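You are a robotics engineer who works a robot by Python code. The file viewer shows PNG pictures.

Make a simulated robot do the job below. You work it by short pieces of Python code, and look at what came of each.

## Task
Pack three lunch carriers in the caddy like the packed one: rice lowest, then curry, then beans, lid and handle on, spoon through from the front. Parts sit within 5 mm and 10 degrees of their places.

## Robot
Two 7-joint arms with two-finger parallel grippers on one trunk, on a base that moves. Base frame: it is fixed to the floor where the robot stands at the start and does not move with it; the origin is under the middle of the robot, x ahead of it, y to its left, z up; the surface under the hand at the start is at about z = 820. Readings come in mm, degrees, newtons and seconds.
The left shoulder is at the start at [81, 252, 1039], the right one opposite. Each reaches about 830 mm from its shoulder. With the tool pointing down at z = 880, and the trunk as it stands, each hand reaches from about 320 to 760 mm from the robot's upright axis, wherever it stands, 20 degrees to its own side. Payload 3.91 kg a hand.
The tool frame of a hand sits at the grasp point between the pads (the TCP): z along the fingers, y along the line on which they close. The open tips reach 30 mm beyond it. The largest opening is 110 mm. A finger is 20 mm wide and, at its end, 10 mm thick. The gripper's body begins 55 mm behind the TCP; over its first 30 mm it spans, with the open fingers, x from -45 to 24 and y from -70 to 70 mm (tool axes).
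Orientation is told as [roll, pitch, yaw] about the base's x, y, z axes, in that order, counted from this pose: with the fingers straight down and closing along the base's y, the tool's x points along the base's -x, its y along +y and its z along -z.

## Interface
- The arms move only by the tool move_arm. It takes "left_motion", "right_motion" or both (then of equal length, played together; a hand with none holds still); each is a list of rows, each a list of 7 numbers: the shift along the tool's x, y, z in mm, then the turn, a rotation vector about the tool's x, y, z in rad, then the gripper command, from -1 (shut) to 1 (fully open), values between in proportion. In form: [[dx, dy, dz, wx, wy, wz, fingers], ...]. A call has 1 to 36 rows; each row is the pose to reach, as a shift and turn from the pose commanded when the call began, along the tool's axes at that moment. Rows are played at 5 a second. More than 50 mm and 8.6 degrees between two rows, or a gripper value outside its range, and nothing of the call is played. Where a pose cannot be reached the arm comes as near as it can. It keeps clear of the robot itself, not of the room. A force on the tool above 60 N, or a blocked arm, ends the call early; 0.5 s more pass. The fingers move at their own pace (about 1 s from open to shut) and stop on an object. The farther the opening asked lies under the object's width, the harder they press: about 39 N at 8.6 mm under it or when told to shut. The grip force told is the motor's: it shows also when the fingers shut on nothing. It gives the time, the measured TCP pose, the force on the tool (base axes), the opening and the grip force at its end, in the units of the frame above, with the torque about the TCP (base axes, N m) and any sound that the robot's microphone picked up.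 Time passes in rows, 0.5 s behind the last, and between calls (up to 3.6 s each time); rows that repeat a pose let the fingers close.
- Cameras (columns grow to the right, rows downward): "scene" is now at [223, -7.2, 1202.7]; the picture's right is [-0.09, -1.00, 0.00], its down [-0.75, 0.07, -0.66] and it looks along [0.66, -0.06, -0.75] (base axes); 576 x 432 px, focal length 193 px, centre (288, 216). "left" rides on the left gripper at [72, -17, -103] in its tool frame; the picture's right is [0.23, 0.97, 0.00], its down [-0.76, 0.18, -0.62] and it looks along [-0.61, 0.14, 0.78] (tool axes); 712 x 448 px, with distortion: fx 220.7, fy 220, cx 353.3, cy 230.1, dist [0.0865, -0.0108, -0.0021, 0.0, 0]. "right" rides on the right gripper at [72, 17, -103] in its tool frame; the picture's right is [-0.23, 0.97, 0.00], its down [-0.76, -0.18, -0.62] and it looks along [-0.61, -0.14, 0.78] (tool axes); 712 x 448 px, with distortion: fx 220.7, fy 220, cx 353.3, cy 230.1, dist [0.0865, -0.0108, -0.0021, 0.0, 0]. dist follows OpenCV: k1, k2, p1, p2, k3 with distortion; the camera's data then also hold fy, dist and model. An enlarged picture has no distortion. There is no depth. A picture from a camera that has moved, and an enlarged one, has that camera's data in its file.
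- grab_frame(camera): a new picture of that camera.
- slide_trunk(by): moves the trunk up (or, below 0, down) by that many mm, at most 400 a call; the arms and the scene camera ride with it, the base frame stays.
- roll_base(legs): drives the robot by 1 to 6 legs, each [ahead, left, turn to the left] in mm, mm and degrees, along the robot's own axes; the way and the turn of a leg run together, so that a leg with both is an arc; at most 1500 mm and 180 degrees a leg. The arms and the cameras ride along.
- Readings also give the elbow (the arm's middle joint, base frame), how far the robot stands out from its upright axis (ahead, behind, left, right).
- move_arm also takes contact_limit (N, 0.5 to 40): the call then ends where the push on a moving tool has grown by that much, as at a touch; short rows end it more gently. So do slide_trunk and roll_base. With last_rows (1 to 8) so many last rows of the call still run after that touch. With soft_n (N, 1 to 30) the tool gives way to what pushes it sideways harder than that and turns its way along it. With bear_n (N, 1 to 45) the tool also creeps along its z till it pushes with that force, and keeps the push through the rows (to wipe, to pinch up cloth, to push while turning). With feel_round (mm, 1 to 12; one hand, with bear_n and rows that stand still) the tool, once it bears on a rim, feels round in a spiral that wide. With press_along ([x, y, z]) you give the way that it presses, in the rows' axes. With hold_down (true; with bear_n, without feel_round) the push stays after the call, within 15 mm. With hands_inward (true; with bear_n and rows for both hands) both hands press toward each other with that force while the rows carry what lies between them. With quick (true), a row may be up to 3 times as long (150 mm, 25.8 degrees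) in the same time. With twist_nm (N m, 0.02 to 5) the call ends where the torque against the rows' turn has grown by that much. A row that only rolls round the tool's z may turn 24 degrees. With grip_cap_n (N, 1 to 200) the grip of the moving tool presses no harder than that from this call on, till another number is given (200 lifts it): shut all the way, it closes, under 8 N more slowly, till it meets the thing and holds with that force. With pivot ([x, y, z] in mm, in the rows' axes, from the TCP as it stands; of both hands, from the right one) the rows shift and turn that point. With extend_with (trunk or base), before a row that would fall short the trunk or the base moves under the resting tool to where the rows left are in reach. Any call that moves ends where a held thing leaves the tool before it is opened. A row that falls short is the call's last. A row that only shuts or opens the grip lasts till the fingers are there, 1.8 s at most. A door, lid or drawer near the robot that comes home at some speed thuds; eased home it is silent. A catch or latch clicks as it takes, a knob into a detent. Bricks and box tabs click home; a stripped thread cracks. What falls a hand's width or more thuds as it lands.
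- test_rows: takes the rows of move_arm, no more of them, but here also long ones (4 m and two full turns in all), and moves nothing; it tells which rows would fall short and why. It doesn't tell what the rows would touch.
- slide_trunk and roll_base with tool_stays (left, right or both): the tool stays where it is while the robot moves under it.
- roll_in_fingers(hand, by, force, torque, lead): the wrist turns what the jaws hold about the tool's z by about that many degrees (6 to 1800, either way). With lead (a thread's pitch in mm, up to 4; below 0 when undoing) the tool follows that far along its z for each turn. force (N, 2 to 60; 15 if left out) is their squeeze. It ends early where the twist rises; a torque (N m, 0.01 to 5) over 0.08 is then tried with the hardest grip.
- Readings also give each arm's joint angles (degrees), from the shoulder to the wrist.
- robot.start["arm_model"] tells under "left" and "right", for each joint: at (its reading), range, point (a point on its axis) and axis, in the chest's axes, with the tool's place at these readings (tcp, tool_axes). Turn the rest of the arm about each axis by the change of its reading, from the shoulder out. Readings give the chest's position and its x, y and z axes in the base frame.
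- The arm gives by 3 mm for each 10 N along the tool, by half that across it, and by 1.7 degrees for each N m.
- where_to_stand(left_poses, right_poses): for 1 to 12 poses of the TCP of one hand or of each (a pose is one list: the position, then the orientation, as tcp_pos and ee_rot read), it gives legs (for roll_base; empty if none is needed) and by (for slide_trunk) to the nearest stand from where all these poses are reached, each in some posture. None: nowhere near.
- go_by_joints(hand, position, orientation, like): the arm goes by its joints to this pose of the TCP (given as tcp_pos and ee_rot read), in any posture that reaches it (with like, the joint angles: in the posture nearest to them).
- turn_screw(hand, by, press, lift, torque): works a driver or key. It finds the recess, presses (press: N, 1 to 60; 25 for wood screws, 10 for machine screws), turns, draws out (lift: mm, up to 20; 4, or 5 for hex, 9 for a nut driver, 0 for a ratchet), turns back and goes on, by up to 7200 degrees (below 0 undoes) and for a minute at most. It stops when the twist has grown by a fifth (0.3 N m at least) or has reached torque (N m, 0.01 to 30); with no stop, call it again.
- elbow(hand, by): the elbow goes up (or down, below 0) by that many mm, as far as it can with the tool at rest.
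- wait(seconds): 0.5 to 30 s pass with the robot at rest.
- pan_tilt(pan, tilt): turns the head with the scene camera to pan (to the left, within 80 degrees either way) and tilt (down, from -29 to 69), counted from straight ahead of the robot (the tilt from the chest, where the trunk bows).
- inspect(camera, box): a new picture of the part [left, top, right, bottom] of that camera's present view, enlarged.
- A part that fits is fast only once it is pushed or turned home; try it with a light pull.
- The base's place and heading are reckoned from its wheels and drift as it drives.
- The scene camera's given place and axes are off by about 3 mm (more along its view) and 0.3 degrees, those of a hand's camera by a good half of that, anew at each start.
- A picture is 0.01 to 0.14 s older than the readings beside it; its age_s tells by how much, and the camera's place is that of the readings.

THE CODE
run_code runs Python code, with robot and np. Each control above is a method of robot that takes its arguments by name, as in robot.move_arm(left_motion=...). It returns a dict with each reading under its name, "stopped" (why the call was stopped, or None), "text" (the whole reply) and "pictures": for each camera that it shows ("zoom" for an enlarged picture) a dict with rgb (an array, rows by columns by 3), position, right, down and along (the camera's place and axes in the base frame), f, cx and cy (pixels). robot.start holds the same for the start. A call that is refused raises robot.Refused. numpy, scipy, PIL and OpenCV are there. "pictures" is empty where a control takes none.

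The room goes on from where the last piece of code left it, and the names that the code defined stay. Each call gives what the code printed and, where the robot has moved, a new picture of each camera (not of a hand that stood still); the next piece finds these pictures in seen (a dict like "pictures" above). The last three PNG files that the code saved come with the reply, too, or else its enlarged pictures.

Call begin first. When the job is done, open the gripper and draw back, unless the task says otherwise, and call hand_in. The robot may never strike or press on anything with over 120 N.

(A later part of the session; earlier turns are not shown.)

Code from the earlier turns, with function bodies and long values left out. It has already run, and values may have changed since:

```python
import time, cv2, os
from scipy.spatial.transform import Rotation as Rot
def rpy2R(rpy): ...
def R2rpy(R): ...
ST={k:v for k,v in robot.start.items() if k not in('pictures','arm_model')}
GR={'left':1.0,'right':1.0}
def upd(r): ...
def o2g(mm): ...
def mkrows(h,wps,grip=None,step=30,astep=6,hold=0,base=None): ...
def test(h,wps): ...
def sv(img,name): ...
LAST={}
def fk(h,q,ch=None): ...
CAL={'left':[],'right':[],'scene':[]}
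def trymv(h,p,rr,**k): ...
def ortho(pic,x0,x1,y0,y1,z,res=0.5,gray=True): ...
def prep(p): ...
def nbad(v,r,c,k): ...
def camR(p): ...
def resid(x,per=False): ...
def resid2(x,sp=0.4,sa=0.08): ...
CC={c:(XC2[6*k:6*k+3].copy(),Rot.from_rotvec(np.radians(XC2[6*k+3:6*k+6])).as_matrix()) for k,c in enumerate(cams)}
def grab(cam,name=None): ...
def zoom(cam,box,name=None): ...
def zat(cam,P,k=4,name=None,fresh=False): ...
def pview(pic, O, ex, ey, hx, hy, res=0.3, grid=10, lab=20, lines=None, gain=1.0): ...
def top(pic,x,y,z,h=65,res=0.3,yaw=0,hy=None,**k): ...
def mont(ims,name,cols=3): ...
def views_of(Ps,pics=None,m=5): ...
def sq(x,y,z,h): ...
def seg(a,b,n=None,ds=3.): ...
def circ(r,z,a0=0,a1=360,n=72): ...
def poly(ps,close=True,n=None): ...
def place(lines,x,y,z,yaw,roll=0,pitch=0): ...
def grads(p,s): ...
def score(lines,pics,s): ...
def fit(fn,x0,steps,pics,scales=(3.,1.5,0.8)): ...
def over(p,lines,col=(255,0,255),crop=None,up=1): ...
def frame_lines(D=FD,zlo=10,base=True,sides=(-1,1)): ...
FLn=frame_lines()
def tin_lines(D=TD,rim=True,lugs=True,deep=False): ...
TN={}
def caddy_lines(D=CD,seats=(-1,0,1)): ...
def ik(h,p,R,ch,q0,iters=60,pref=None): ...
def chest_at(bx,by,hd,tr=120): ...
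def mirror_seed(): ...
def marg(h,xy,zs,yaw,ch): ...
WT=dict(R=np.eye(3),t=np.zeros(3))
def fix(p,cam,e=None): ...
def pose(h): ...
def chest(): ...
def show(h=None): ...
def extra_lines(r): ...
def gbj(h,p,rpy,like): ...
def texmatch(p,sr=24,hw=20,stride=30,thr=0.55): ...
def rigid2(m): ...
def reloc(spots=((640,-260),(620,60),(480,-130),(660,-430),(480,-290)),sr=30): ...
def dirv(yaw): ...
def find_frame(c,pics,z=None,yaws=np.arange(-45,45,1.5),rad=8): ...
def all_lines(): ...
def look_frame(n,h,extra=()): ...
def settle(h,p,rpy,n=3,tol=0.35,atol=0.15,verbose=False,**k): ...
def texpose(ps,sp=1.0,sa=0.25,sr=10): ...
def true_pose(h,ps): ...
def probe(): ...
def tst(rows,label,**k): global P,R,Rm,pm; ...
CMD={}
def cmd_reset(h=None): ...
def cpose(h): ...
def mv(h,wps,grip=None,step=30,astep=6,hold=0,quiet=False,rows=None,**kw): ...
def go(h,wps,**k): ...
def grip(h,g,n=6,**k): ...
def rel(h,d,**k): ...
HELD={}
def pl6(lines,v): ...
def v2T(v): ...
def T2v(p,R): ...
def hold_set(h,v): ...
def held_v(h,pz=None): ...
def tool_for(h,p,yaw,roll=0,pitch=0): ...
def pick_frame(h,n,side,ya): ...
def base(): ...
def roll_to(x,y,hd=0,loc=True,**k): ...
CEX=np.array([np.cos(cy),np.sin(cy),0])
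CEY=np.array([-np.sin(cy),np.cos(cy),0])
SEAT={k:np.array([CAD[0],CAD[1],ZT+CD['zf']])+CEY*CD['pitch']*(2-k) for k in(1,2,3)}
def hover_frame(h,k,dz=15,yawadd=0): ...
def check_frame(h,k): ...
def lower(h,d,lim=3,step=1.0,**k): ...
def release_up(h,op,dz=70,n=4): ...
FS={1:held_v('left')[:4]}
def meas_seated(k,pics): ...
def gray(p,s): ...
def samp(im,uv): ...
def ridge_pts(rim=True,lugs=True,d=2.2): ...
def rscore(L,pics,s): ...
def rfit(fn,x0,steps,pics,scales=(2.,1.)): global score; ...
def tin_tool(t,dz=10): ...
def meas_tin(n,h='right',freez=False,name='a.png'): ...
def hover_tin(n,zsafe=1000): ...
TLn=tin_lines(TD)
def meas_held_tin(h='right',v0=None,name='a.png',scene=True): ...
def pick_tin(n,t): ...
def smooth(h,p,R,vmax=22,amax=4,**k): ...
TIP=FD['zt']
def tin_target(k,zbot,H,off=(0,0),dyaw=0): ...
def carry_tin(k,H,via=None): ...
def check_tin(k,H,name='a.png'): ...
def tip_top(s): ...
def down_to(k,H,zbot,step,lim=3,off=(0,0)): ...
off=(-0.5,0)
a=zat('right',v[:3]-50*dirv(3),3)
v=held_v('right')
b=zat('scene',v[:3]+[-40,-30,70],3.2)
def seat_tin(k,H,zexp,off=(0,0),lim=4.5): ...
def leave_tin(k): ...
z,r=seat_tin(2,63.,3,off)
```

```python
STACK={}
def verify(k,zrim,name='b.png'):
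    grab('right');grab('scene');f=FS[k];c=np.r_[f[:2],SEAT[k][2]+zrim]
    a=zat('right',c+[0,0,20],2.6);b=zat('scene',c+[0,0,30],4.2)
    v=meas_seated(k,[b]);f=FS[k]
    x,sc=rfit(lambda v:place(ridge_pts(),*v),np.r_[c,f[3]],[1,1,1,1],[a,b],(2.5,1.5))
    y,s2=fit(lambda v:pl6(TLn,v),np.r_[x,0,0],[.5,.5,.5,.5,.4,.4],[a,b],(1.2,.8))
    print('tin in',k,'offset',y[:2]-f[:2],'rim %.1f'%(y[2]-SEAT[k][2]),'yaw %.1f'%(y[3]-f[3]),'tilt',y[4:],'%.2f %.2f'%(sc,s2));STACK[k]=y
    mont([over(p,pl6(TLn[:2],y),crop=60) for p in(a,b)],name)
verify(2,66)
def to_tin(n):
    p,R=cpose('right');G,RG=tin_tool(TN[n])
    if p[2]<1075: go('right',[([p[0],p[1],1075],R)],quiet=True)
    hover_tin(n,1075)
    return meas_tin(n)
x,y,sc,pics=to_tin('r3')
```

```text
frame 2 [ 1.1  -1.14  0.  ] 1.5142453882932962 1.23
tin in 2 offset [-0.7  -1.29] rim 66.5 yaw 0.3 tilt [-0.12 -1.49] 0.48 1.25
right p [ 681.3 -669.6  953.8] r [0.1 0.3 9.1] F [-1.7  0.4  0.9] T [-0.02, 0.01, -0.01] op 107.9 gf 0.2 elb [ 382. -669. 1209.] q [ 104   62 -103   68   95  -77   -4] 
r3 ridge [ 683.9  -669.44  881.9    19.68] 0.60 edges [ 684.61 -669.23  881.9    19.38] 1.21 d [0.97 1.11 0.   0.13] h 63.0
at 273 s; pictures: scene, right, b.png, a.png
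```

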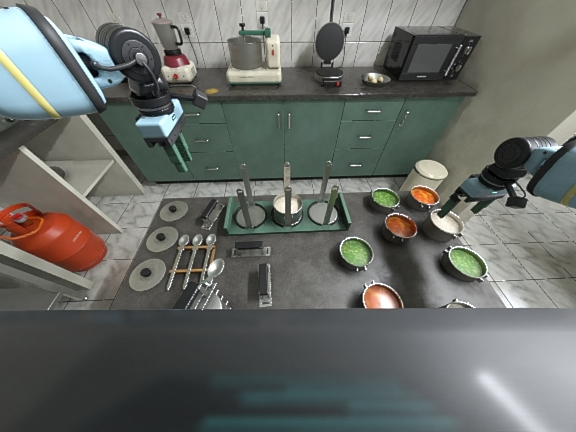

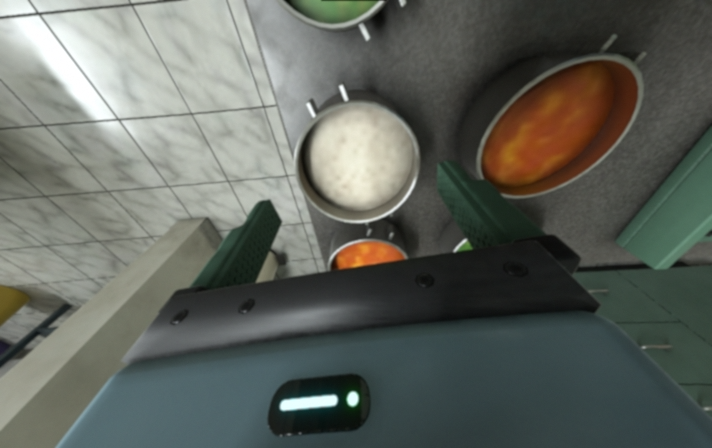

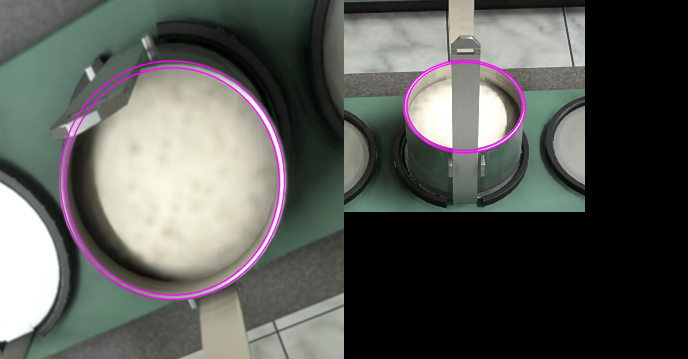

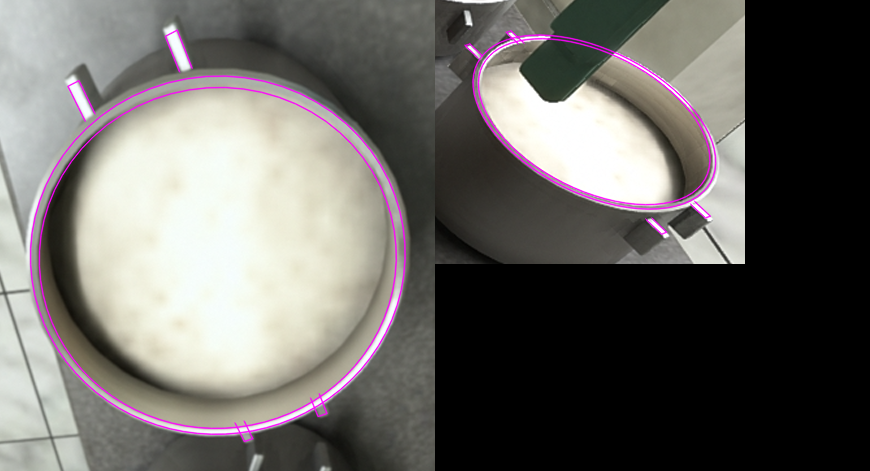

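```python
def tip_view(k):
    f=FS[k];near=np.r_[f[:2],SEAT[k][2]+TIP]-53.8*dirv(f[3]);a=zat('right',near,6)
    return top(a,*near,h=20,res=0.1,yaw=f[3],grid=2,lab=4,lines=place(tip_top(-1)[:4],f[0],f[1],SEAT[k][2],f[3])+pl6(TLn,held_v('right')))
def check_tin(k,H,name='a.png'):
    v0=held_v('right');f=FS[k];grab('right');grab('scene')
    near=np.r_[f[:2],SEAT[k][2]+TIP]-53.8*dirv(f[3])
    b=zat('scene',near+[35,0,10],3.6)
    g,sg=fit(lambda u:place(FLn,u[0],u[1],SEAT[k][2],u[2]),f[[0,1,3]],[1,1,.5],[b],(1.5,.8))
    w,sw=fit(lambda v:pl6(TLn,v),v0,[1,1,0,.7,0,0],[b],(1.5,.8))
    ex=dirv(f[3]);ey=np.array([-ex[1],ex[0],0]);loc=lambda d:np.array([d[:2]@ex[:2],d[:2]@ey[:2]])
    print('tin-frame: reading',loc(v0[:3]-f[:3]),'yaw %.1f'%(v0[3]-f[3]),'| head',loc(w[:2]-g[:2]),'yaw %.1f'%(w[3]-g[2]),'%.2f %.2f'%(sg,sw),'frame moved',g-f[[0,1,3]],'| cmd',loc(held_v('right',cpose('right'))[:3]-f[:3]),'bottom over tip %.1f'%(v0[2]-H-SEAT[k][2]-TIP))
    mont([tip_view(k),over(b,pl6(TLn,w)+place(FLn,g[0],g[1],SEAT[k][2],g[2]))],name)
v=pick_tin('r3',(x+y)/2)
os.replace('a.png','b.png')
carry_tin(3,63.)
check_tin(3,63.)
```

```text
right p [ 682.9 -671.   893.7] r [0.2 0.2 9.4] F [-0.4  1.   0.3] T [-0.03, -0.01, -0.01] op 107.9 gf 0.0 elb [ 393. -658. 1184.] q [  97   59 -102   63   95  -70   -6] 
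right p [ 682.9 -670.6  893.8] r [-0.2  0.4  9.5] F [-0.7  0.7 -0.2] T [0.01, 0.02, 0.0] op 99.4 gf 38.9 elb [ 393. -658. 1184.] q [  97   59 -102   63   95  -70   -6] 
right p [ 683.6 -669.5  912.4] r [-0.2  0.4  9.5] F [-0.5 -1.6 -3.2] T [-0.01, 0.02, 0.0] op 99.4 gf 38.9 elb [ 391. -659. 1197.] q [ 100   60 -104   65   95  -72   -5] 
held tin [ 682.83 -670.49  901.63   20.33   -0.31   -1.28] d [-2.13 -2.25  1.13  0.8  -0.31 -1.28] 0.50 1.20
in hand [ 0.81 -0.78 10.78] obj tilt [-0.31 -1.28]
right p [ 757.  -270.6 1107. ] r [-0.4  1.8 -7.6] F [-0.1  0.7 -4.8] T [0.0, 0.0, 0.02] op 99.1 gf 39.3 elb [ 520. -465. 1280.] q [117  18 -96  62 102 -94  52] 
tin-frame: reading [0.43 0.23] yaw 0.2 | head [ 0.53 -0.46] yaw -0.3 1.22 1.36 frame moved [0.14 0.02 0.21] | cmd [0.07 0.04] bottom over tip 8.2
at 291 s; pictures: scene, right, b.png, a.png
```

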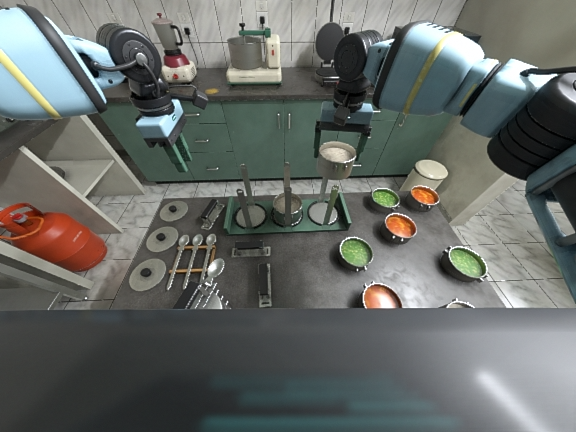

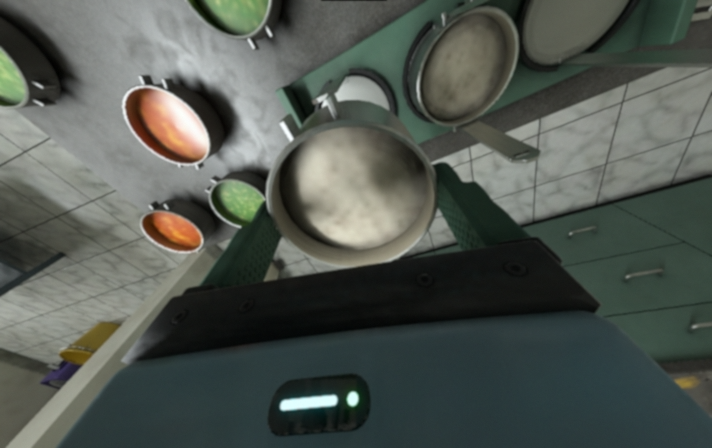

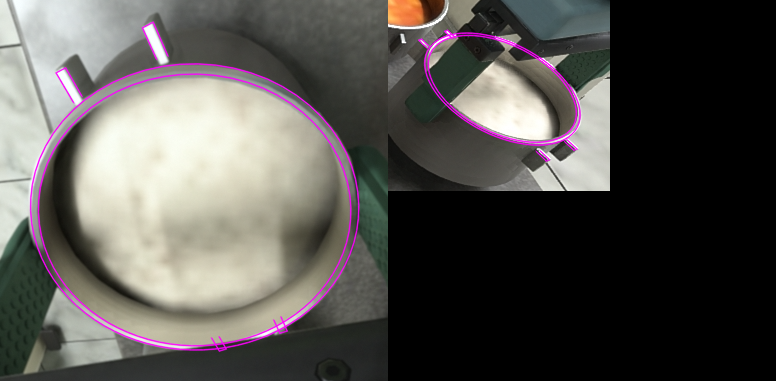

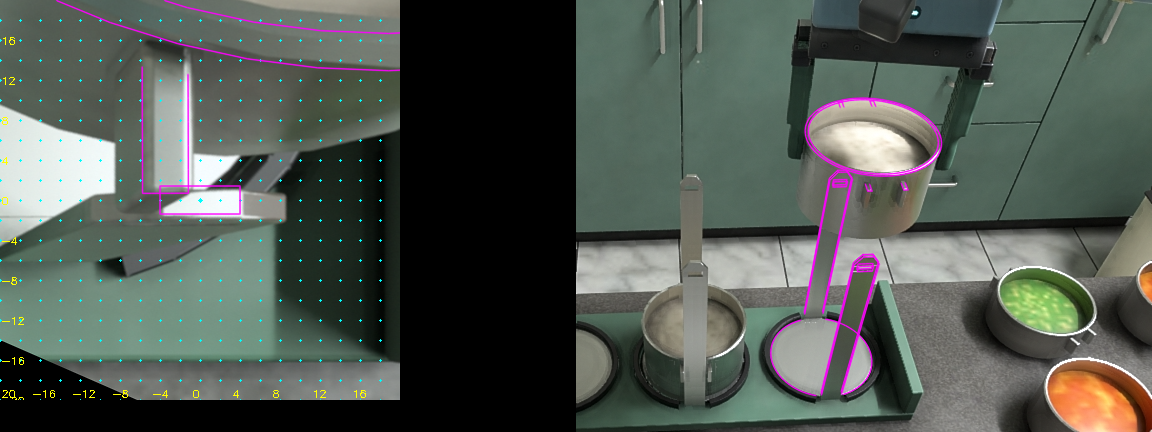

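```python
def meas_held_tin(h='right',v0=None,name='b.png',scene=True):
    v0=held_v(h) if v0 is None else v0
    grab(h);pics=[zat(h,v0[:3]+[-8,0,0],1.9)]
    if scene: grab('scene');pics.append(zat('scene',v0[:3],4.5))
    RP=ridge_pts()
    x,sc=rfit(lambda v:pl6(RP,v),v0,[1,1,0,1,0,0],pics[:1],(3,1.5))
    y,s2=fit(lambda v:pl6(TLn,v),x,[.5,.5,.3,.5,0,0],pics[:1],(1.2,.8))
    z,s3=fit(lambda v:pl6(TLn,v),y,[.5,.5,.3,.5,.3,.3],pics,(1.2,.8))
    print('held tin',y,'d',y-v0,'%.2f %.2f'%(sc,s2),'| free fit d',z-v0,'%.2f'%s3);hold_set(h,y)
    mont([over(p,pl6(TLn,y),crop=30) for p in pics],name);return y
Rg=rpy2R([-0.2,0.4,9.5]);HELD['right']=(np.array([-0.5,-0.3,11.8]),Rg.T@Rot.from_euler('z',20,degrees=True).as_matrix())
meas_held_tin()
go('right',[tin_target(3,TIP+8,63.)],step=2,astep=1,contact_limit=3)
check_tin(3,63.)
```

```text
held tin [ 756.   -271.56 1097.44    2.96    0.06    1.41] d [-1.05 -0.56  2.25  0.03  0.    0.  ] 0.38 1.08 | free fit d [-1.05 -0.56  2.28  0.    0.08 -0.08] 1.12
in hand [ 0.54 -1.01  9.59] obj tilt [0.06 1.41]
right p [ 756.2 -268.3 1105.6] r [-0.2  0.5 -7.5] F [ 0.4 -0.1 -2.9] T [-0.02, -0.02, -0.02] op 99.1 gf 39.2 elb [ 521. -464. 1281.] q [117  19 -96  64 101 -92  53] 
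tin-frame: reading [0.24 2.28] yaw -0.0 | head [0.7 0.3] yaw -0.4 1.23 1.26 frame moved [-0.08  0.13  0.15] | cmd [0.04 0.38] bottom over tip 8.0
at 292 s; pictures: scene, b.png, a.png
```

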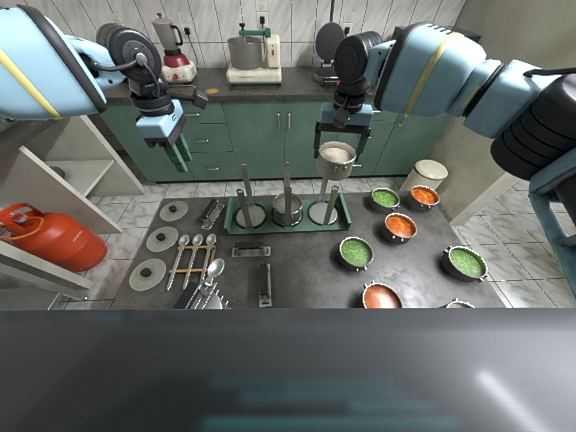

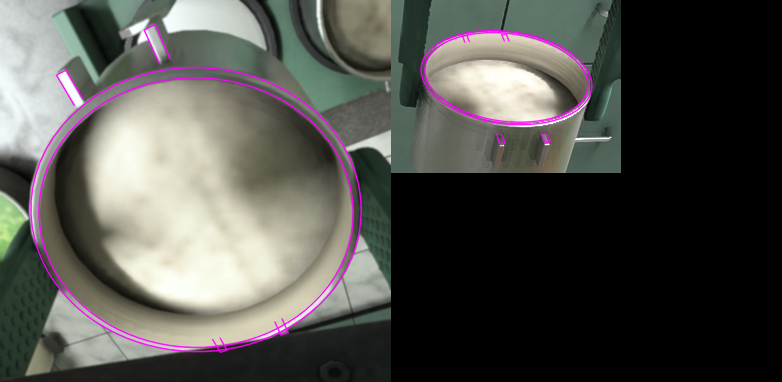

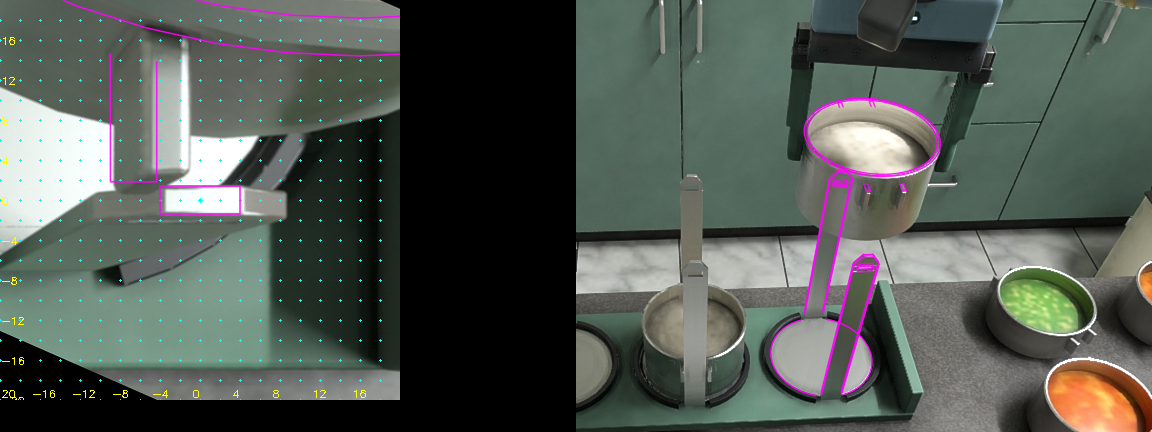

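```python
C2T={}
for h in('left','right'):
    ds=[];rs=[]
    for d in CAL[h]:
        p,R=d['pose'];q=d['full'];Rc=camR(q)@CC[h][1];O=np.array(q['position'])+camR(q)@CC[h][0]
        ds.append(Rc.T@(p-O));rs.append(Rc.T@R)
    Rm=Rot.from_matrix(np.array(rs)).mean();C2T[h]=(np.mean(ds,0),Rm.as_matrix())
    print(h,np.mean(ds,0),'sd',np.std(ds,0),'rot sd',np.degrees((Rm.inv()*Rot.from_matrix(np.array(rs))).as_rotvec()).std(0),'cam in tool',-Rm.as_matrix().T@np.mean(ds,0))
def campose(h,pic=None):
    q=pic or LAST.get(h) or grab(h);Rc=camR(q);return q['position']+Rc@C2T[h][0],Rc@C2T[h][1]
for h in('left','right'):
    p,R=campose(h);print(h,p-pose(h)[0],R2rpy(R)-R2rpy(pose(h)[1]),'fk',fk(h,ST[h+'_joint angles'])[0]-p,'cmd',cpose(h)[0]-p)
```

```text
left [ -0.98  -5.58 126.4 ] sd [0.59 1.09 1.18] rot sd [0.04 0.06 0.07] cam in tool [  72.77  -15.85 -102.28]
right [  0.39  -5.06 125.67] sd [1.8  1.13 1.08] rot sd [0.08 0.07 0.06] cam in tool [  72.26   16.72 -101.58]
left [ 0.59  0.02 -1.42] [ 0.04 -0.06  0.05] fk [-0.82 -0.05 -0.34] cmd [-1.08 -0.24  0.46]
right [-0.11 -2.47 -1.07] [ 0.07 -0.1  -0.08] fk [-0.29  0.89  0.1 ] cmd [-0.01  0.56  1.09]
at 292 s; pictures: none, as the robot has not moved
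```

```python
r=robot.grab_frame(camera='right');print([k for k in r],r['text'][:200])
print(ST['right_tcp_pos'],r['pictures']['right']['position'])
for i in range(2):
    upd(robot.wait(seconds=0.6));q=robot.grab_frame(camera='right')['pictures']['right'];print(ST['right_tcp_pos'],ST['right_ee_rot'],q['position'],q['age_s'],ST['right_ft_force'])
sv(np.zeros((8,8,3)),'a.png')
```

```text
['stopped', 'text', 'taken', 'pictures'] taken
[756.1, -268.2, 1105.6] [ 686.8 -245.1 1208.3]
[756.1, -268.4, 1105.9] [-0.2, 0.5, -7.5] [ 686.9 -245.3 1208.7] 0.026 [-0.1, -0.5, -3.4]
[756.1, -268.4, 1105.9] [-0.2, 0.5, -7.5] [ 686.9 -245.3 1208.7] 0.024 [-0.6, -0.2, -3.8]
at 293 s; pictures: scene, a.png
```

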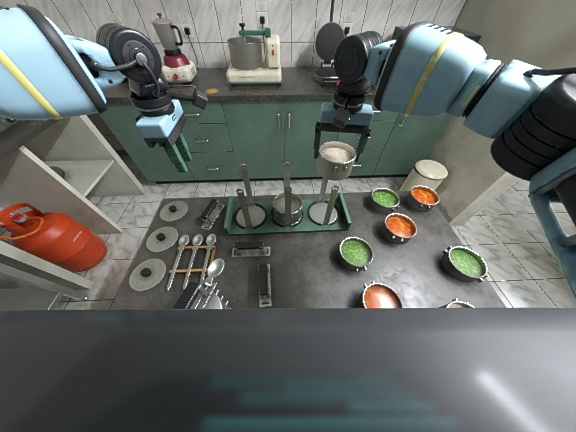

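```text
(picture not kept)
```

```python
for h,nom in(('left',[72,-17,-103]),('right',[72,17,-103])):
    d,Rct=C2T[h];pri=np.array(nom)+Rct.T@CC[h][1].T@CC[h][0];smp=-Rct.T@d;c=0.6*pri+0.4*smp;print(h,pri,smp,c);C2T[h]=(-Rct@c,Rct)
PO={};PAIRS={'left':[],'right':[]}
def sense(h):
    q=grab(h);p,R=campose(h,q);PO[h]=(WT['R'].T@(p-WT['t']),WT['R'].T@R)
    PAIRS[h].append(PO[h][1].T@(np.array(ST[h+'_tcp_pos'])-PO[h][0]))
def pose(h): return WT['R']@PO[h][0]+WT['t'],WT['R']@PO[h][1]
def cmd_reset(h=None):
    for k in([h] if h else['left','right']): sense(k);CMD[k]=[PO[k][0].copy(),PO[k][1].copy(),1]
def mv(h,wps,grip=None,step=30,astep=6,hold=0,quiet=False,rows=None,**kw):
    if grip is not None: GR[h]=grip
    if rows is None: rows=mkrows(h,wps,None,step,astep,hold,base=cpose(h))
    if len(rows)>36: raise ValueError('too many rows %d'%len(rows))
    r=upd(robot.move_arm(**{h+'_motion':rows},**kw));LAST.clear();sense(h)
    ex=[l for l in extra_lines(r)];r['short']=any('out of reach' in l for l in ex);r['extra']=ex
    p,R,n=CMD[h];l=np.array(rows[-1]);pm,Rm=PO[h];p0=p;dl=R@l[:3];p=p+dl;R=R@Rot.from_rotvec(l[3:6]).as_matrix()
    if r['stopped'] and 'on the row' in r['stopped'] and np.linalg.norm(dl)>1 and 'last_rows' not in kw and np.abs(l[3:6]).max()<0.02:
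        u=dl/np.linalg.norm(dl);CMD[h]=[p0+u*((pm-p0)@u),R,min(n,3)]
    elif r['stopped'] or r['short'] or np.linalg.norm(pm-p)>5 or 'bear_n' in kw or 'soft_n' in kw:
        if not(r['stopped'] or r['short'] or 'bear_n' in kw or 'soft_n' in kw): print('  (off by',pm-p,')')
        CMD[h]=[pm.copy(),Rm.copy(),1]
    elif np.abs(l[:6]).max()>1e-6:
        n=min(n+1,6);p=p+(pm-p)/n;R=Rot.from_rotvec(Rot.from_matrix(Rm@R.T).as_rotvec()/n).as_matrix()@R;CMD[h]=[p,R,n]
    if r['stopped']: ST['stopped']=r['stopped'][:95];ex=[e for e in ex if e!=r['stopped']]
    if not quiet or r['stopped'] or ex: show(h)
    if ex: print('  !!',ex)
    return r
sense('left');sense('right');CMD['right'][2]=2;CMD['left'][2]=2
meas_held_tin()
go('right',[tin_target(3,TIP+9,63.)],step=2,astep=1,contact_limit=3,quiet=True)
go('right',[tin_target(3,TIP+7,63.)],step=2,astep=1,contact_limit=3)
check_tin(3,63.)
```

```text
left [  72.1   -16.09 -101.78] [  72.77  -15.85 -102.28] [  72.37  -16.   -101.98]
right [  71.57   17.74 -101.28] [  72.26   16.72 -101.58] [  71.85   17.33 -101.4 ]
held tin [ 756.57 -272.03 1094.62    2.87    0.11   -0.  ] d [ 1.66  0.37 -0.88 -0.1   0.    0.  ] 0.33 1.10 | free fit d [ 1.66  0.36 -0.81 -0.11  0.07 -0.17] 1.15
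in hand [-1.06 -0.43 10.46] obj tilt [ 0.11 -0.  ]
right p [ 754.1 -270.8 1106.3] r [-0.1  0.5 -7. ] F [ 0.6  1.  -4. ] T [-0.03, 0.03, 0.0] op 99.1 gf 38.9 elb [ 520. -468. 1283.] q [117  19 -96  64 101 -92  52] 
tin-frame: reading [-0.3  0.2] yaw 0.3 | head [-0.54  0.28] yaw 0.3 1.24 1.28 frame moved [-0.07  0.08  0.12] | cmd [-0.07  0.05] bottom over tip 7.8
at 295 s; pictures: scene, b.png, a.png
```

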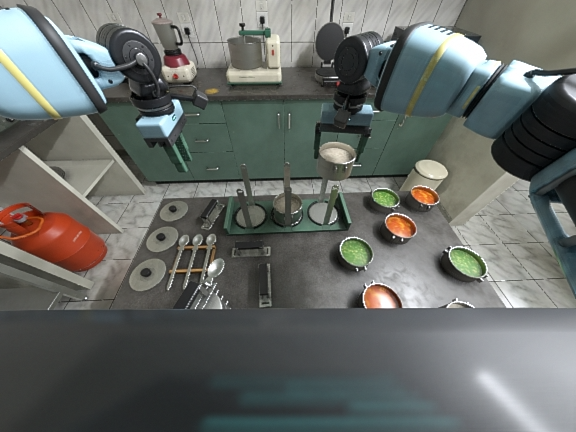

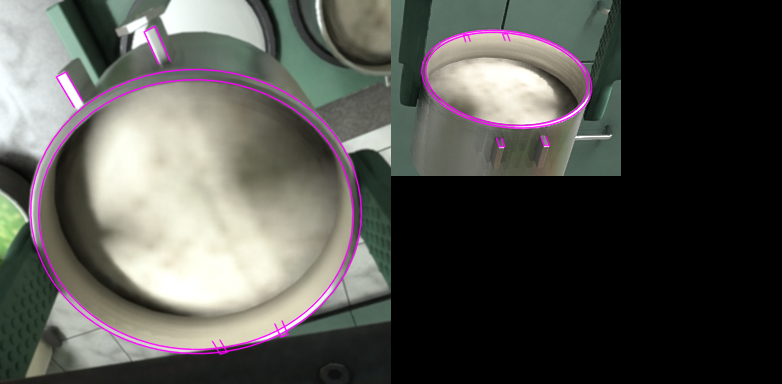

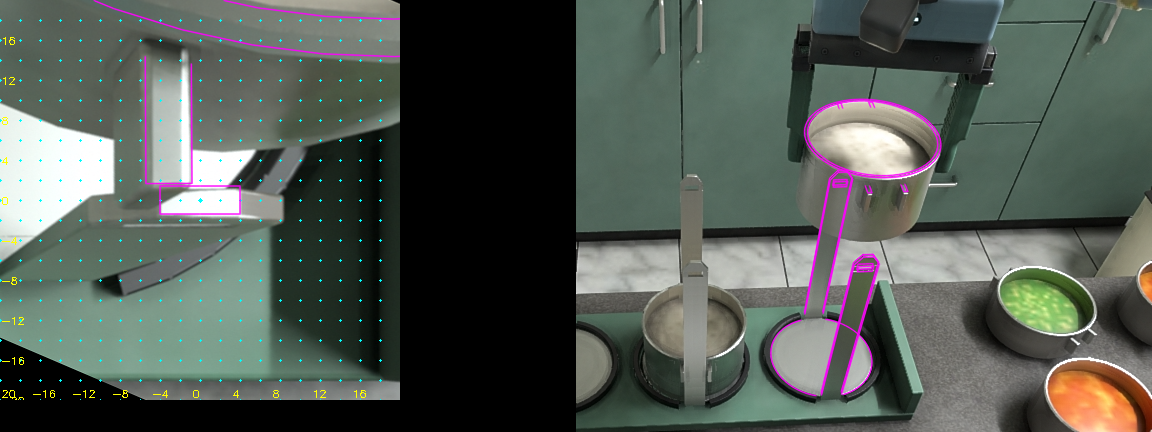

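```python
def insert_tin(k,H,zexp,off=(0,0)):
    r=down_to(k,H,TIP-10,1.2,off=off)
    if r['stopped']: raise RuntimeError('touch at the tips')
    r=down_to(k,H,TIP-H-8,2,off=off)
    if r['stopped']: raise RuntimeError('touch at the lugs')
    if TIP-H-8-zexp>50:
        r=down_to(k,H,zexp+32,3,off=off)
        if r['stopped']: raise RuntimeError('touch on the way down')
    z,r=seat_tin(k,H,zexp,off)
    if not(r['stopped'] and abs(z-zexp)<2.6): raise RuntimeError('not seated as expected: %.1f'%z)
    leave_tin(k);verify(k,zexp+H,'a.png')
p=zat('scene',SEAT[3]-70*CEY+[0,0,20],6)
sv(pview(p,SEAT[3]-70*CEY-75*CEX+[0,0,20],-CEY,[0,0,1],30,40,0.2,grid=5,lab=10),'b.png')
insert_tin(3,63.,3)
```

```text
bottom at 180.8 xy [-2.1  -1.47] F [0.0, 0.2, -3.7] T [0.01, -0.03, 0.02] elb z 1268.8
bottom at 120.8 xy [0.14 0.45] F [0.4, 0.6, -4.0] T [0.01, -0.01, -0.02] elb z 1241.2
bottom at 35.5 xy [-0.3  -0.94] F [-0.8, -0.5, -3.8] T [0.04, 0.04, 0.01] elb z 1196.0
bottom at 10.1 xy [-0.49  0.21] F [0.1, -0.5, -3.9] T [0.03, -0.04, 0.0] elb z 1184.8
right p [ 754.4 -272.1  911.5] r [-0.2  0.3 -7.5] F [ 0.3 -0.3 -2.5] T [-0.01, -0.02, 0.0] op 99.1 gf 39.2 elb [ 522. -457. 1182.] q [ 100   17 -103   61   92  -75   52] STOP:stopped in row 11 (right hand): the force on the tool changed by as much as was asked; the comm
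bottom at 5.8 xy [ 0.08 -1.1 ] F [0.3, -0.3, -2.5] T [-0.01, -0.02, 0.0] elb z 1182.4
Traceback (most recent call last):
  File "code72", line 15, in <module>
    insert_tin(3,63.,3)
    ~~~~~~~~~~^^^^^^^^^
  File "code72", line 11, in insert_tin
    if not(r['stopped'] and abs(z-zexp)<2.6): raise RuntimeError('not seated as expected: %.1f'%z)
                                              ^^^^^^^^^^^^^^^^^^^^^^^^^^^^^^^^^^^^^^^^^^^^^^^^^^^^
RuntimeError: not seated as expected: 5.8
at 317 s; pictures: scene, right, b.png
```

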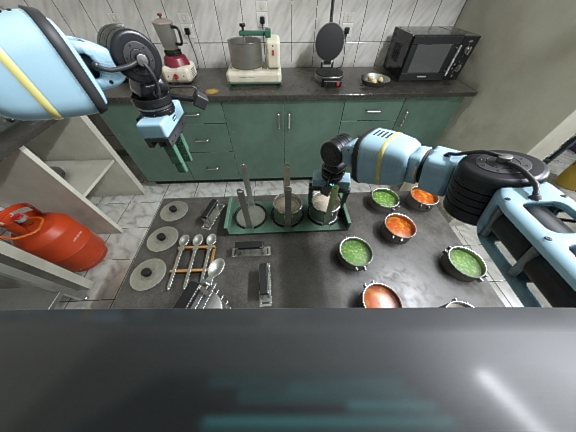

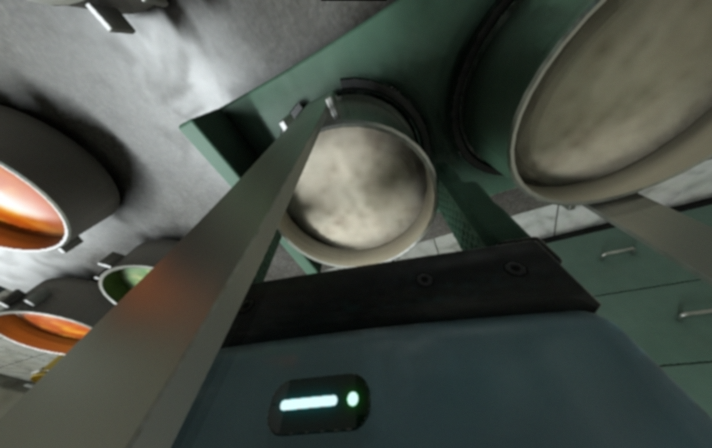

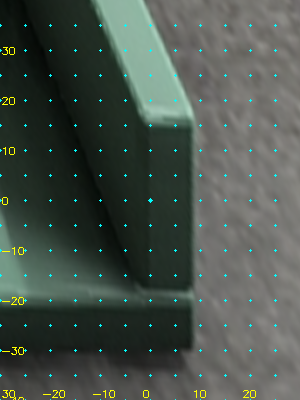

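```python
r=down_to(3,63.,0,0.4,lim=6)
print(ST['right_tcp_pos'])
grab('scene');b=zat('scene',SEAT[3]+[-20,0,40],6)
v=held_v('right');w,sw=fit(lambda v:pl6(TLn,v),v,[0,1,1,.7,0,0],[b],(1.5,.8));print(w[:3]-SEAT[3],sw)
sv(over(b,pl6(TLn,w)),'a.png')
```

```text
right p [ 753.6 -270.7  912.1] r [-0.1  0.3 -7.5] F [ 0.4 -0.3 -2.7] T [-0.01, -0.06, -0.03] op 99.1 gf 38.9 elb [ 525. -454. 1184.] q [ 100   17 -103   61   92  -75   52] STOP:stopped in row 7 (right hand): the force on the tool changed by as much as was asked; the comma
bottom at 6.4 xy [-0.72  0.29] F [0.4, -0.3, -2.7] T [-0.01, -0.06, -0.03] elb z 1183.9
[754.3, -271.0, 911.3]
[-0.07  0.29 66.51] 1.2017556224824666
at 319 s; pictures: scene, a.png
```

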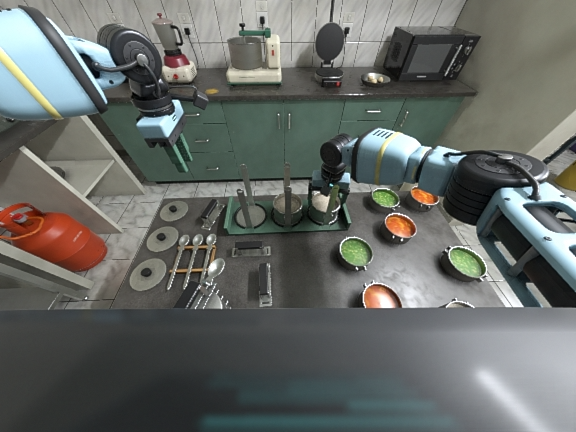

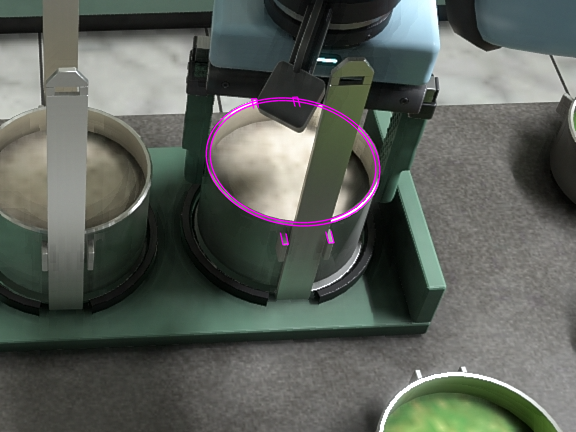

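```python
leave_tin(3);verify(3,66,'a.png')
p,R=cpose('right');go('right',[([600,-450,1110],[0,0,-10])],quiet=True)
p,R=cpose('left');go('left',[([620,200,1160],[0,0,60])],quiet=True)
for st in [(165,-10,0,175),(165,10,0,175),(150,-60,12,175),(100,-20,0,175),(80,-20,0,175)]:
    ch=chest_at(*st);print('STAND',st,ch[0],'seat1',marg('right',SEAT[1],[905,1120],-7,ch),{n:marg('right',TN[n],[875,1100],TN[n][3]-10,ch) for n in('r1','c1','b1')})
```

```text
right p [ 753.1 -271.5  910.4] r [-0.1  0.5 -7.5] F [-0.2  1.3  0.3] T [0.0, 0.03, 0.01] op 108.3 gf 0.0 elb [ 522. -458. 1180.] q [ 100   17 -103   61   92  -75   52] 
right p [ 753.7 -271.  1074.7] r [-0.1  0.4 -7.6] F [ 0.6 -0.5  1.3] T [-0.02, 0.02, -0.03] op 108.3 gf 0.0 elb [ 522. -472. 1262.] q [113  20 -96  66  98 -90  54] 
frame 3 [ 0.97 -0.8   0.  ] 2.537219266949419 1.15
tin in 3 offset [-1.15  0.43] rim 67.8 yaw 0.2 tilt [-1.54 -2.15] 0.58 1.38
STAND (165, -10, 0, 175) [ 193.21  -10.   1219.33] seat1  22/ 22 q4=52 elb=[ 540 -228 1159] {'r1': ' 25/ 20 q4=118 elb=[ 123 -583 1234]', 'c1': '  6/  1 q4=137 elb=[ 244 -594 1193]', 'b1': ' 31/ 21 q4=112 elb=[ 373 -552 1172]'}
STAND (165, 10, 0, 175) [ 193.21   10.   1219.33] seat1  25/ 25 q4=56 elb=[ 542 -229 1162] {'r1': ' 29/ 24 q4=114 elb=[ 122 -563 1233]', 'c1': '  8/  3 q4=135 elb=[ 229 -575 1199]', 'b1': ' 33/ 20 q4=110 elb=[ 362 -538 1174]'}
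STAND (150, -60, 12, 175) [ 177.59  -54.14 1219.33] seat1  32/ 25 q4=59 elb=[ 577 -254 1166] {'r1': ' 16/  7 q4=127 elb=[ 169 -613 1285]', 'c1': ' X / X  q4=144 elb=[ 305 -626 1211]', 'b1': ' 23/ 16 q4=120 elb=[ 415 -585 1179]'}
STAND (100, -20, 0, 175) [ 128.21  -20.   1219.33] seat1  X / X  q4=22 elb=[ 459 -166 1154] {'r1': ' 31/ 19 q4=112 elb=[ 114 -605 1215]', 'c1': ' 16/ 11 q4=127 elb=[ 235 -593 1180]', 'b1': ' 43/ 23 q4=97 elb=[ 353 -531 1168]'}
STAND (80, -20, 0, 175) [ 108.21  -20.   1219.33] seat1  X / X  q4=20 elb=[ 439 -166 1155] {'r1': ' 34/ 16 q4=109 elb=[ 111 -606 1210]', 'c1': ' 20/ 15 q4=123 elb=[ 229 -588 1179]', 'b1': ' 43/ 24 q4=93 elb=[ 345 -521 1167]'}
at 333 s; pictures: scene, right, left, a.png
```

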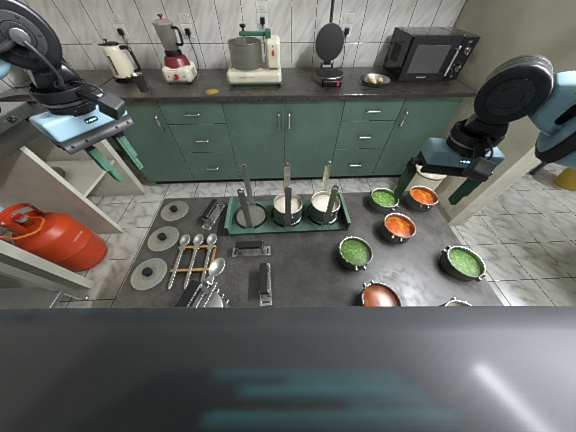

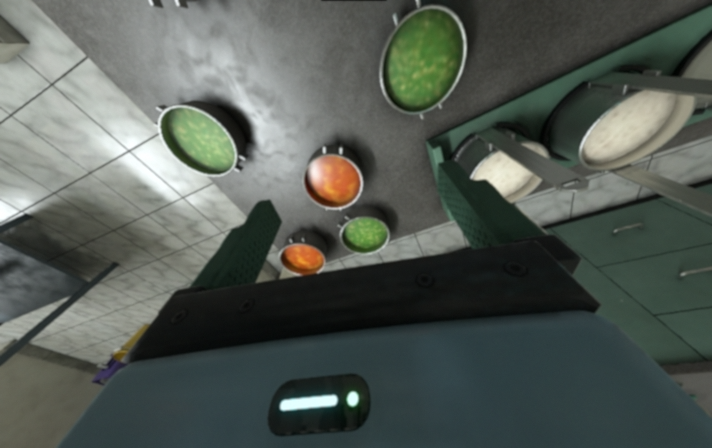

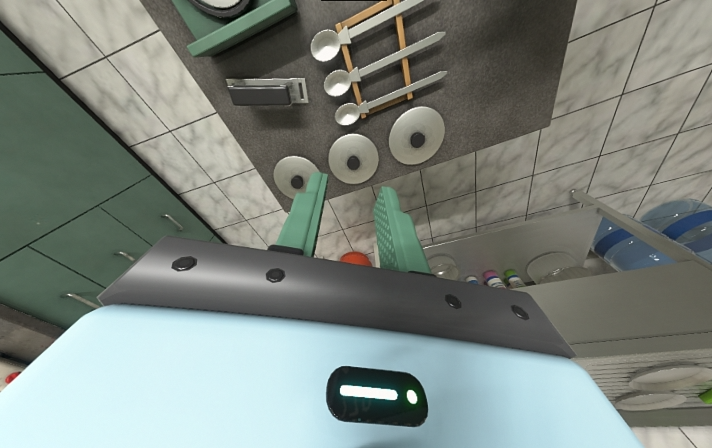

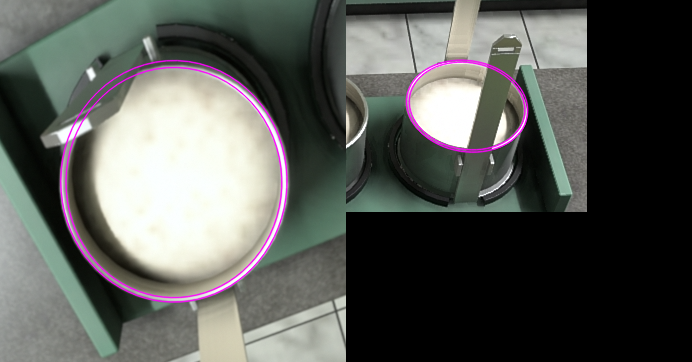

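```python
print(test('left',[([660,-40,1120],[0,0,0])]))
go('left',[([660,-40,1120],[0,0,0])])
grab('scene');grab('right')
ims=[]
for k in(2,3):
    c=np.r_[FS[k][:2],SEAT[k][2]+66];pics=[zat('left',c+[0,0,10],3.2),zat('scene',c,6),zat('right',c,4)]
    keys=['R','t']
    y,s2=fit(lambda v:pl6(TLn,v),np.r_[c,FS[k][3],0,0],[.5,.5,.5,.5,.4,.4],pics,(2,1.2,.8))
    print(k,'tin',y[:3]-SEAT[k],y[3:],s2)
    pf=[zat('left',c+[0,0,60],1.8),zat('scene',c+[0,0,40],4.2)]
    v,sc=fit(lambda v:pl6(frame_lines(zlo=70,base=False),v),np.r_[FS[k],0,0],[1,1,.5,.5,.2,.2],pf,(1.5,.8));print('  frame',v[:3]-SEAT[k],v[3:],sc)
    ims+=[over(pics[0],pl6(TLn,y)),over(pics[1],pl6(TLn,y))]
mont(ims,'a.png',2)
```

```text
every row is in reach
left p [ 657.7  -40.2 1119.8] r [ 0.  -0.3  0.1] F [-0.6  0.   0. ] T [0.03, 0.01, 0.0] op 33.8 gf 0.0 elb [ 504.  224. 1308.] q [ 122   24  -98   91  -76   89 -115] 
2 tin [ 0.52 -0.89 68.7 ] [ 1.23  0.25 -1.31] 0.9273081881493858
  frame [-0.01 -0.98  1.13] [1.64 0.1  0.09] 1.183957302379867
3 tin [-1.23  1.05 69.55] [ 3.1   0.76 -1.07] 1.0119529381647896
  frame [ 1.39 -1.36  0.38] [ 2.6  -0.18 -0.15] 1.2753658025808476
at 335 s; pictures: scene, left, a.png
```

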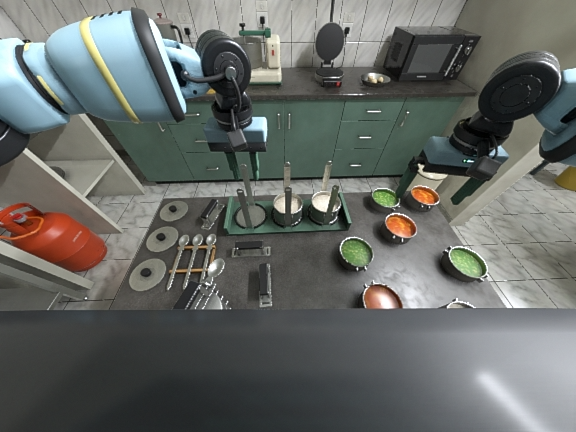

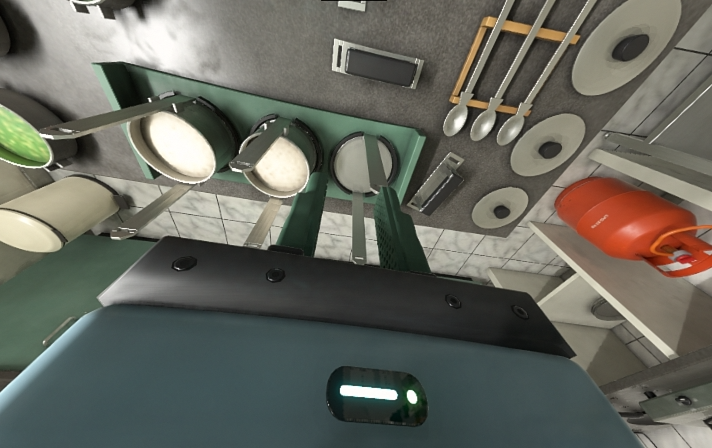

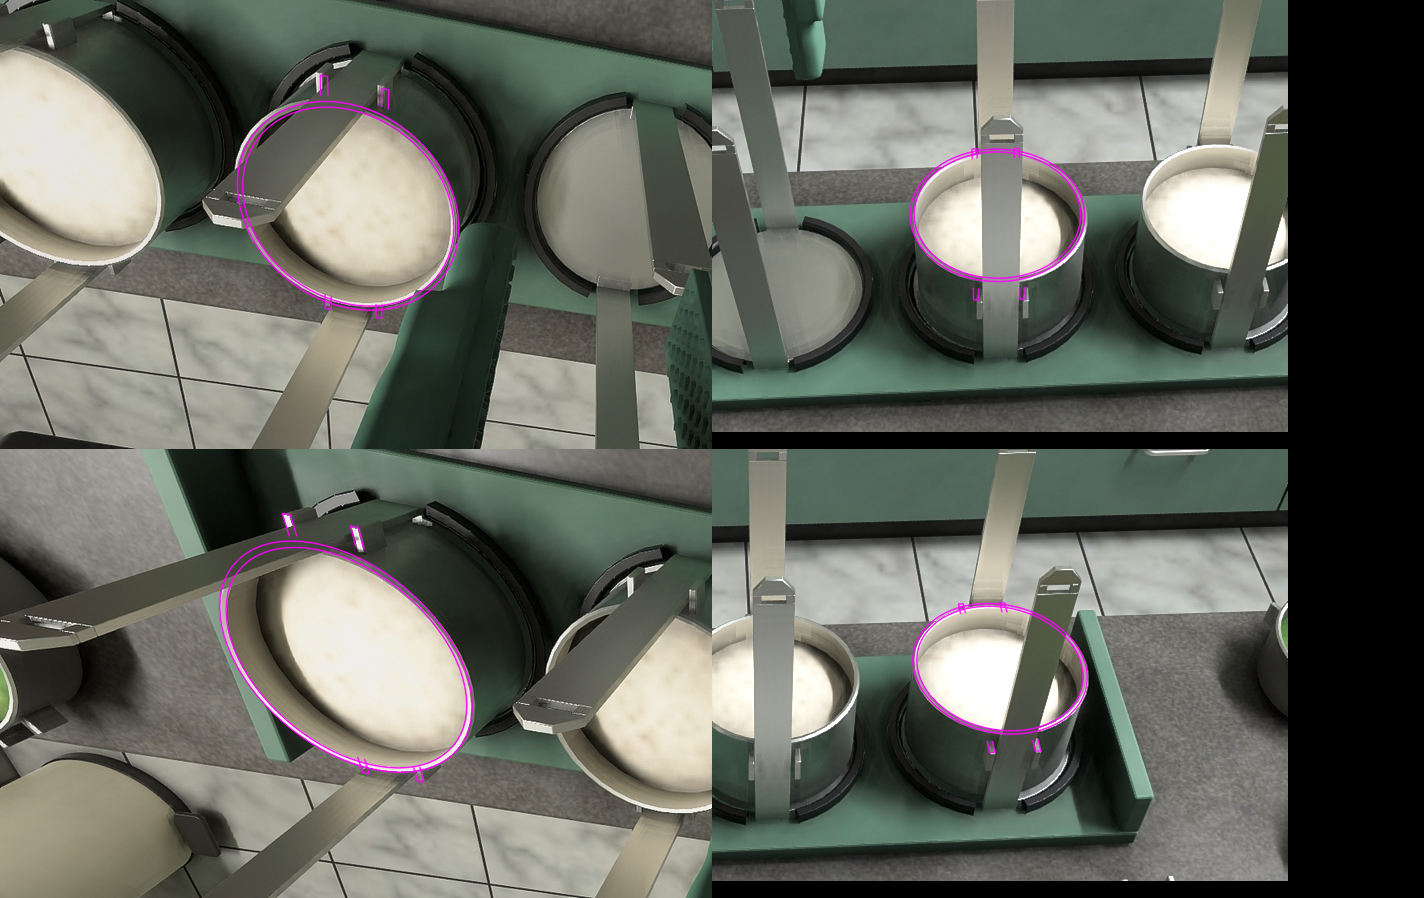

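```python
go('left',[([560,130,1170],[0,0,90])],quiet=True)
def roll_to(x,y,hd=0,loc=True,spots=None,**k):
    b,h0=base();d=np.array([x,y])-b;c,s=np.cos(np.radians(h0)),np.sin(np.radians(h0))
    r=upd(robot.roll_base(legs=[[float(c*d[0]+s*d[1]),float(-s*d[0]+c*d[1]),float(hd-h0)]],**k));LAST.clear()
    print('rolled',ST['robot x, y, heading'],r['stopped'],extra_lines(r),'chest',ST['chest position'])
    if loc: reloc(spots=spots or((640,-260),(620,60),(500,-130),(510,-290),(660,-430)))
    cmd_reset();return r
roll_to(125,10,0)
show()
c,C=chest();print(c)
a=zoom('left',[400,0,712,196])
```

```text
rolled [128.1, 9.1, -0.1] None [] chest [140.0, 8.0, 1232.1]
reloc n [36, 14, 63, 47, 22] shift [0.74 0.43] rot 0.00 res 0.06 base [128.77   9.11] -0.07
left p [ 523.2  274.4 1168.6] r [-0.   0.1 89.9] F [ 1.9 -1.3 -0.4] T [0.0, 0.03, 0.02] op 33.8 gf 0.0 elb [ 340.  521. 1325.] q [ 135   56 -102  116  -70   94  -31] 
right p [ 561.  -303.8 1109.3] r [-0.  -0.1 -9.6] F [-1.1  0.1 -0.2] T [0.0, 0.02, -0.02] op 108.3 gf 0.1 elb [ 344. -521. 1271.] q [121  61 -97 111 100 -94  60] 
[ 140.67    8.02 1232.1 ]
at 341 s; pictures: scene, right, left, 621_zoom.png, 622_zoom.png, 625_zoom.png
```

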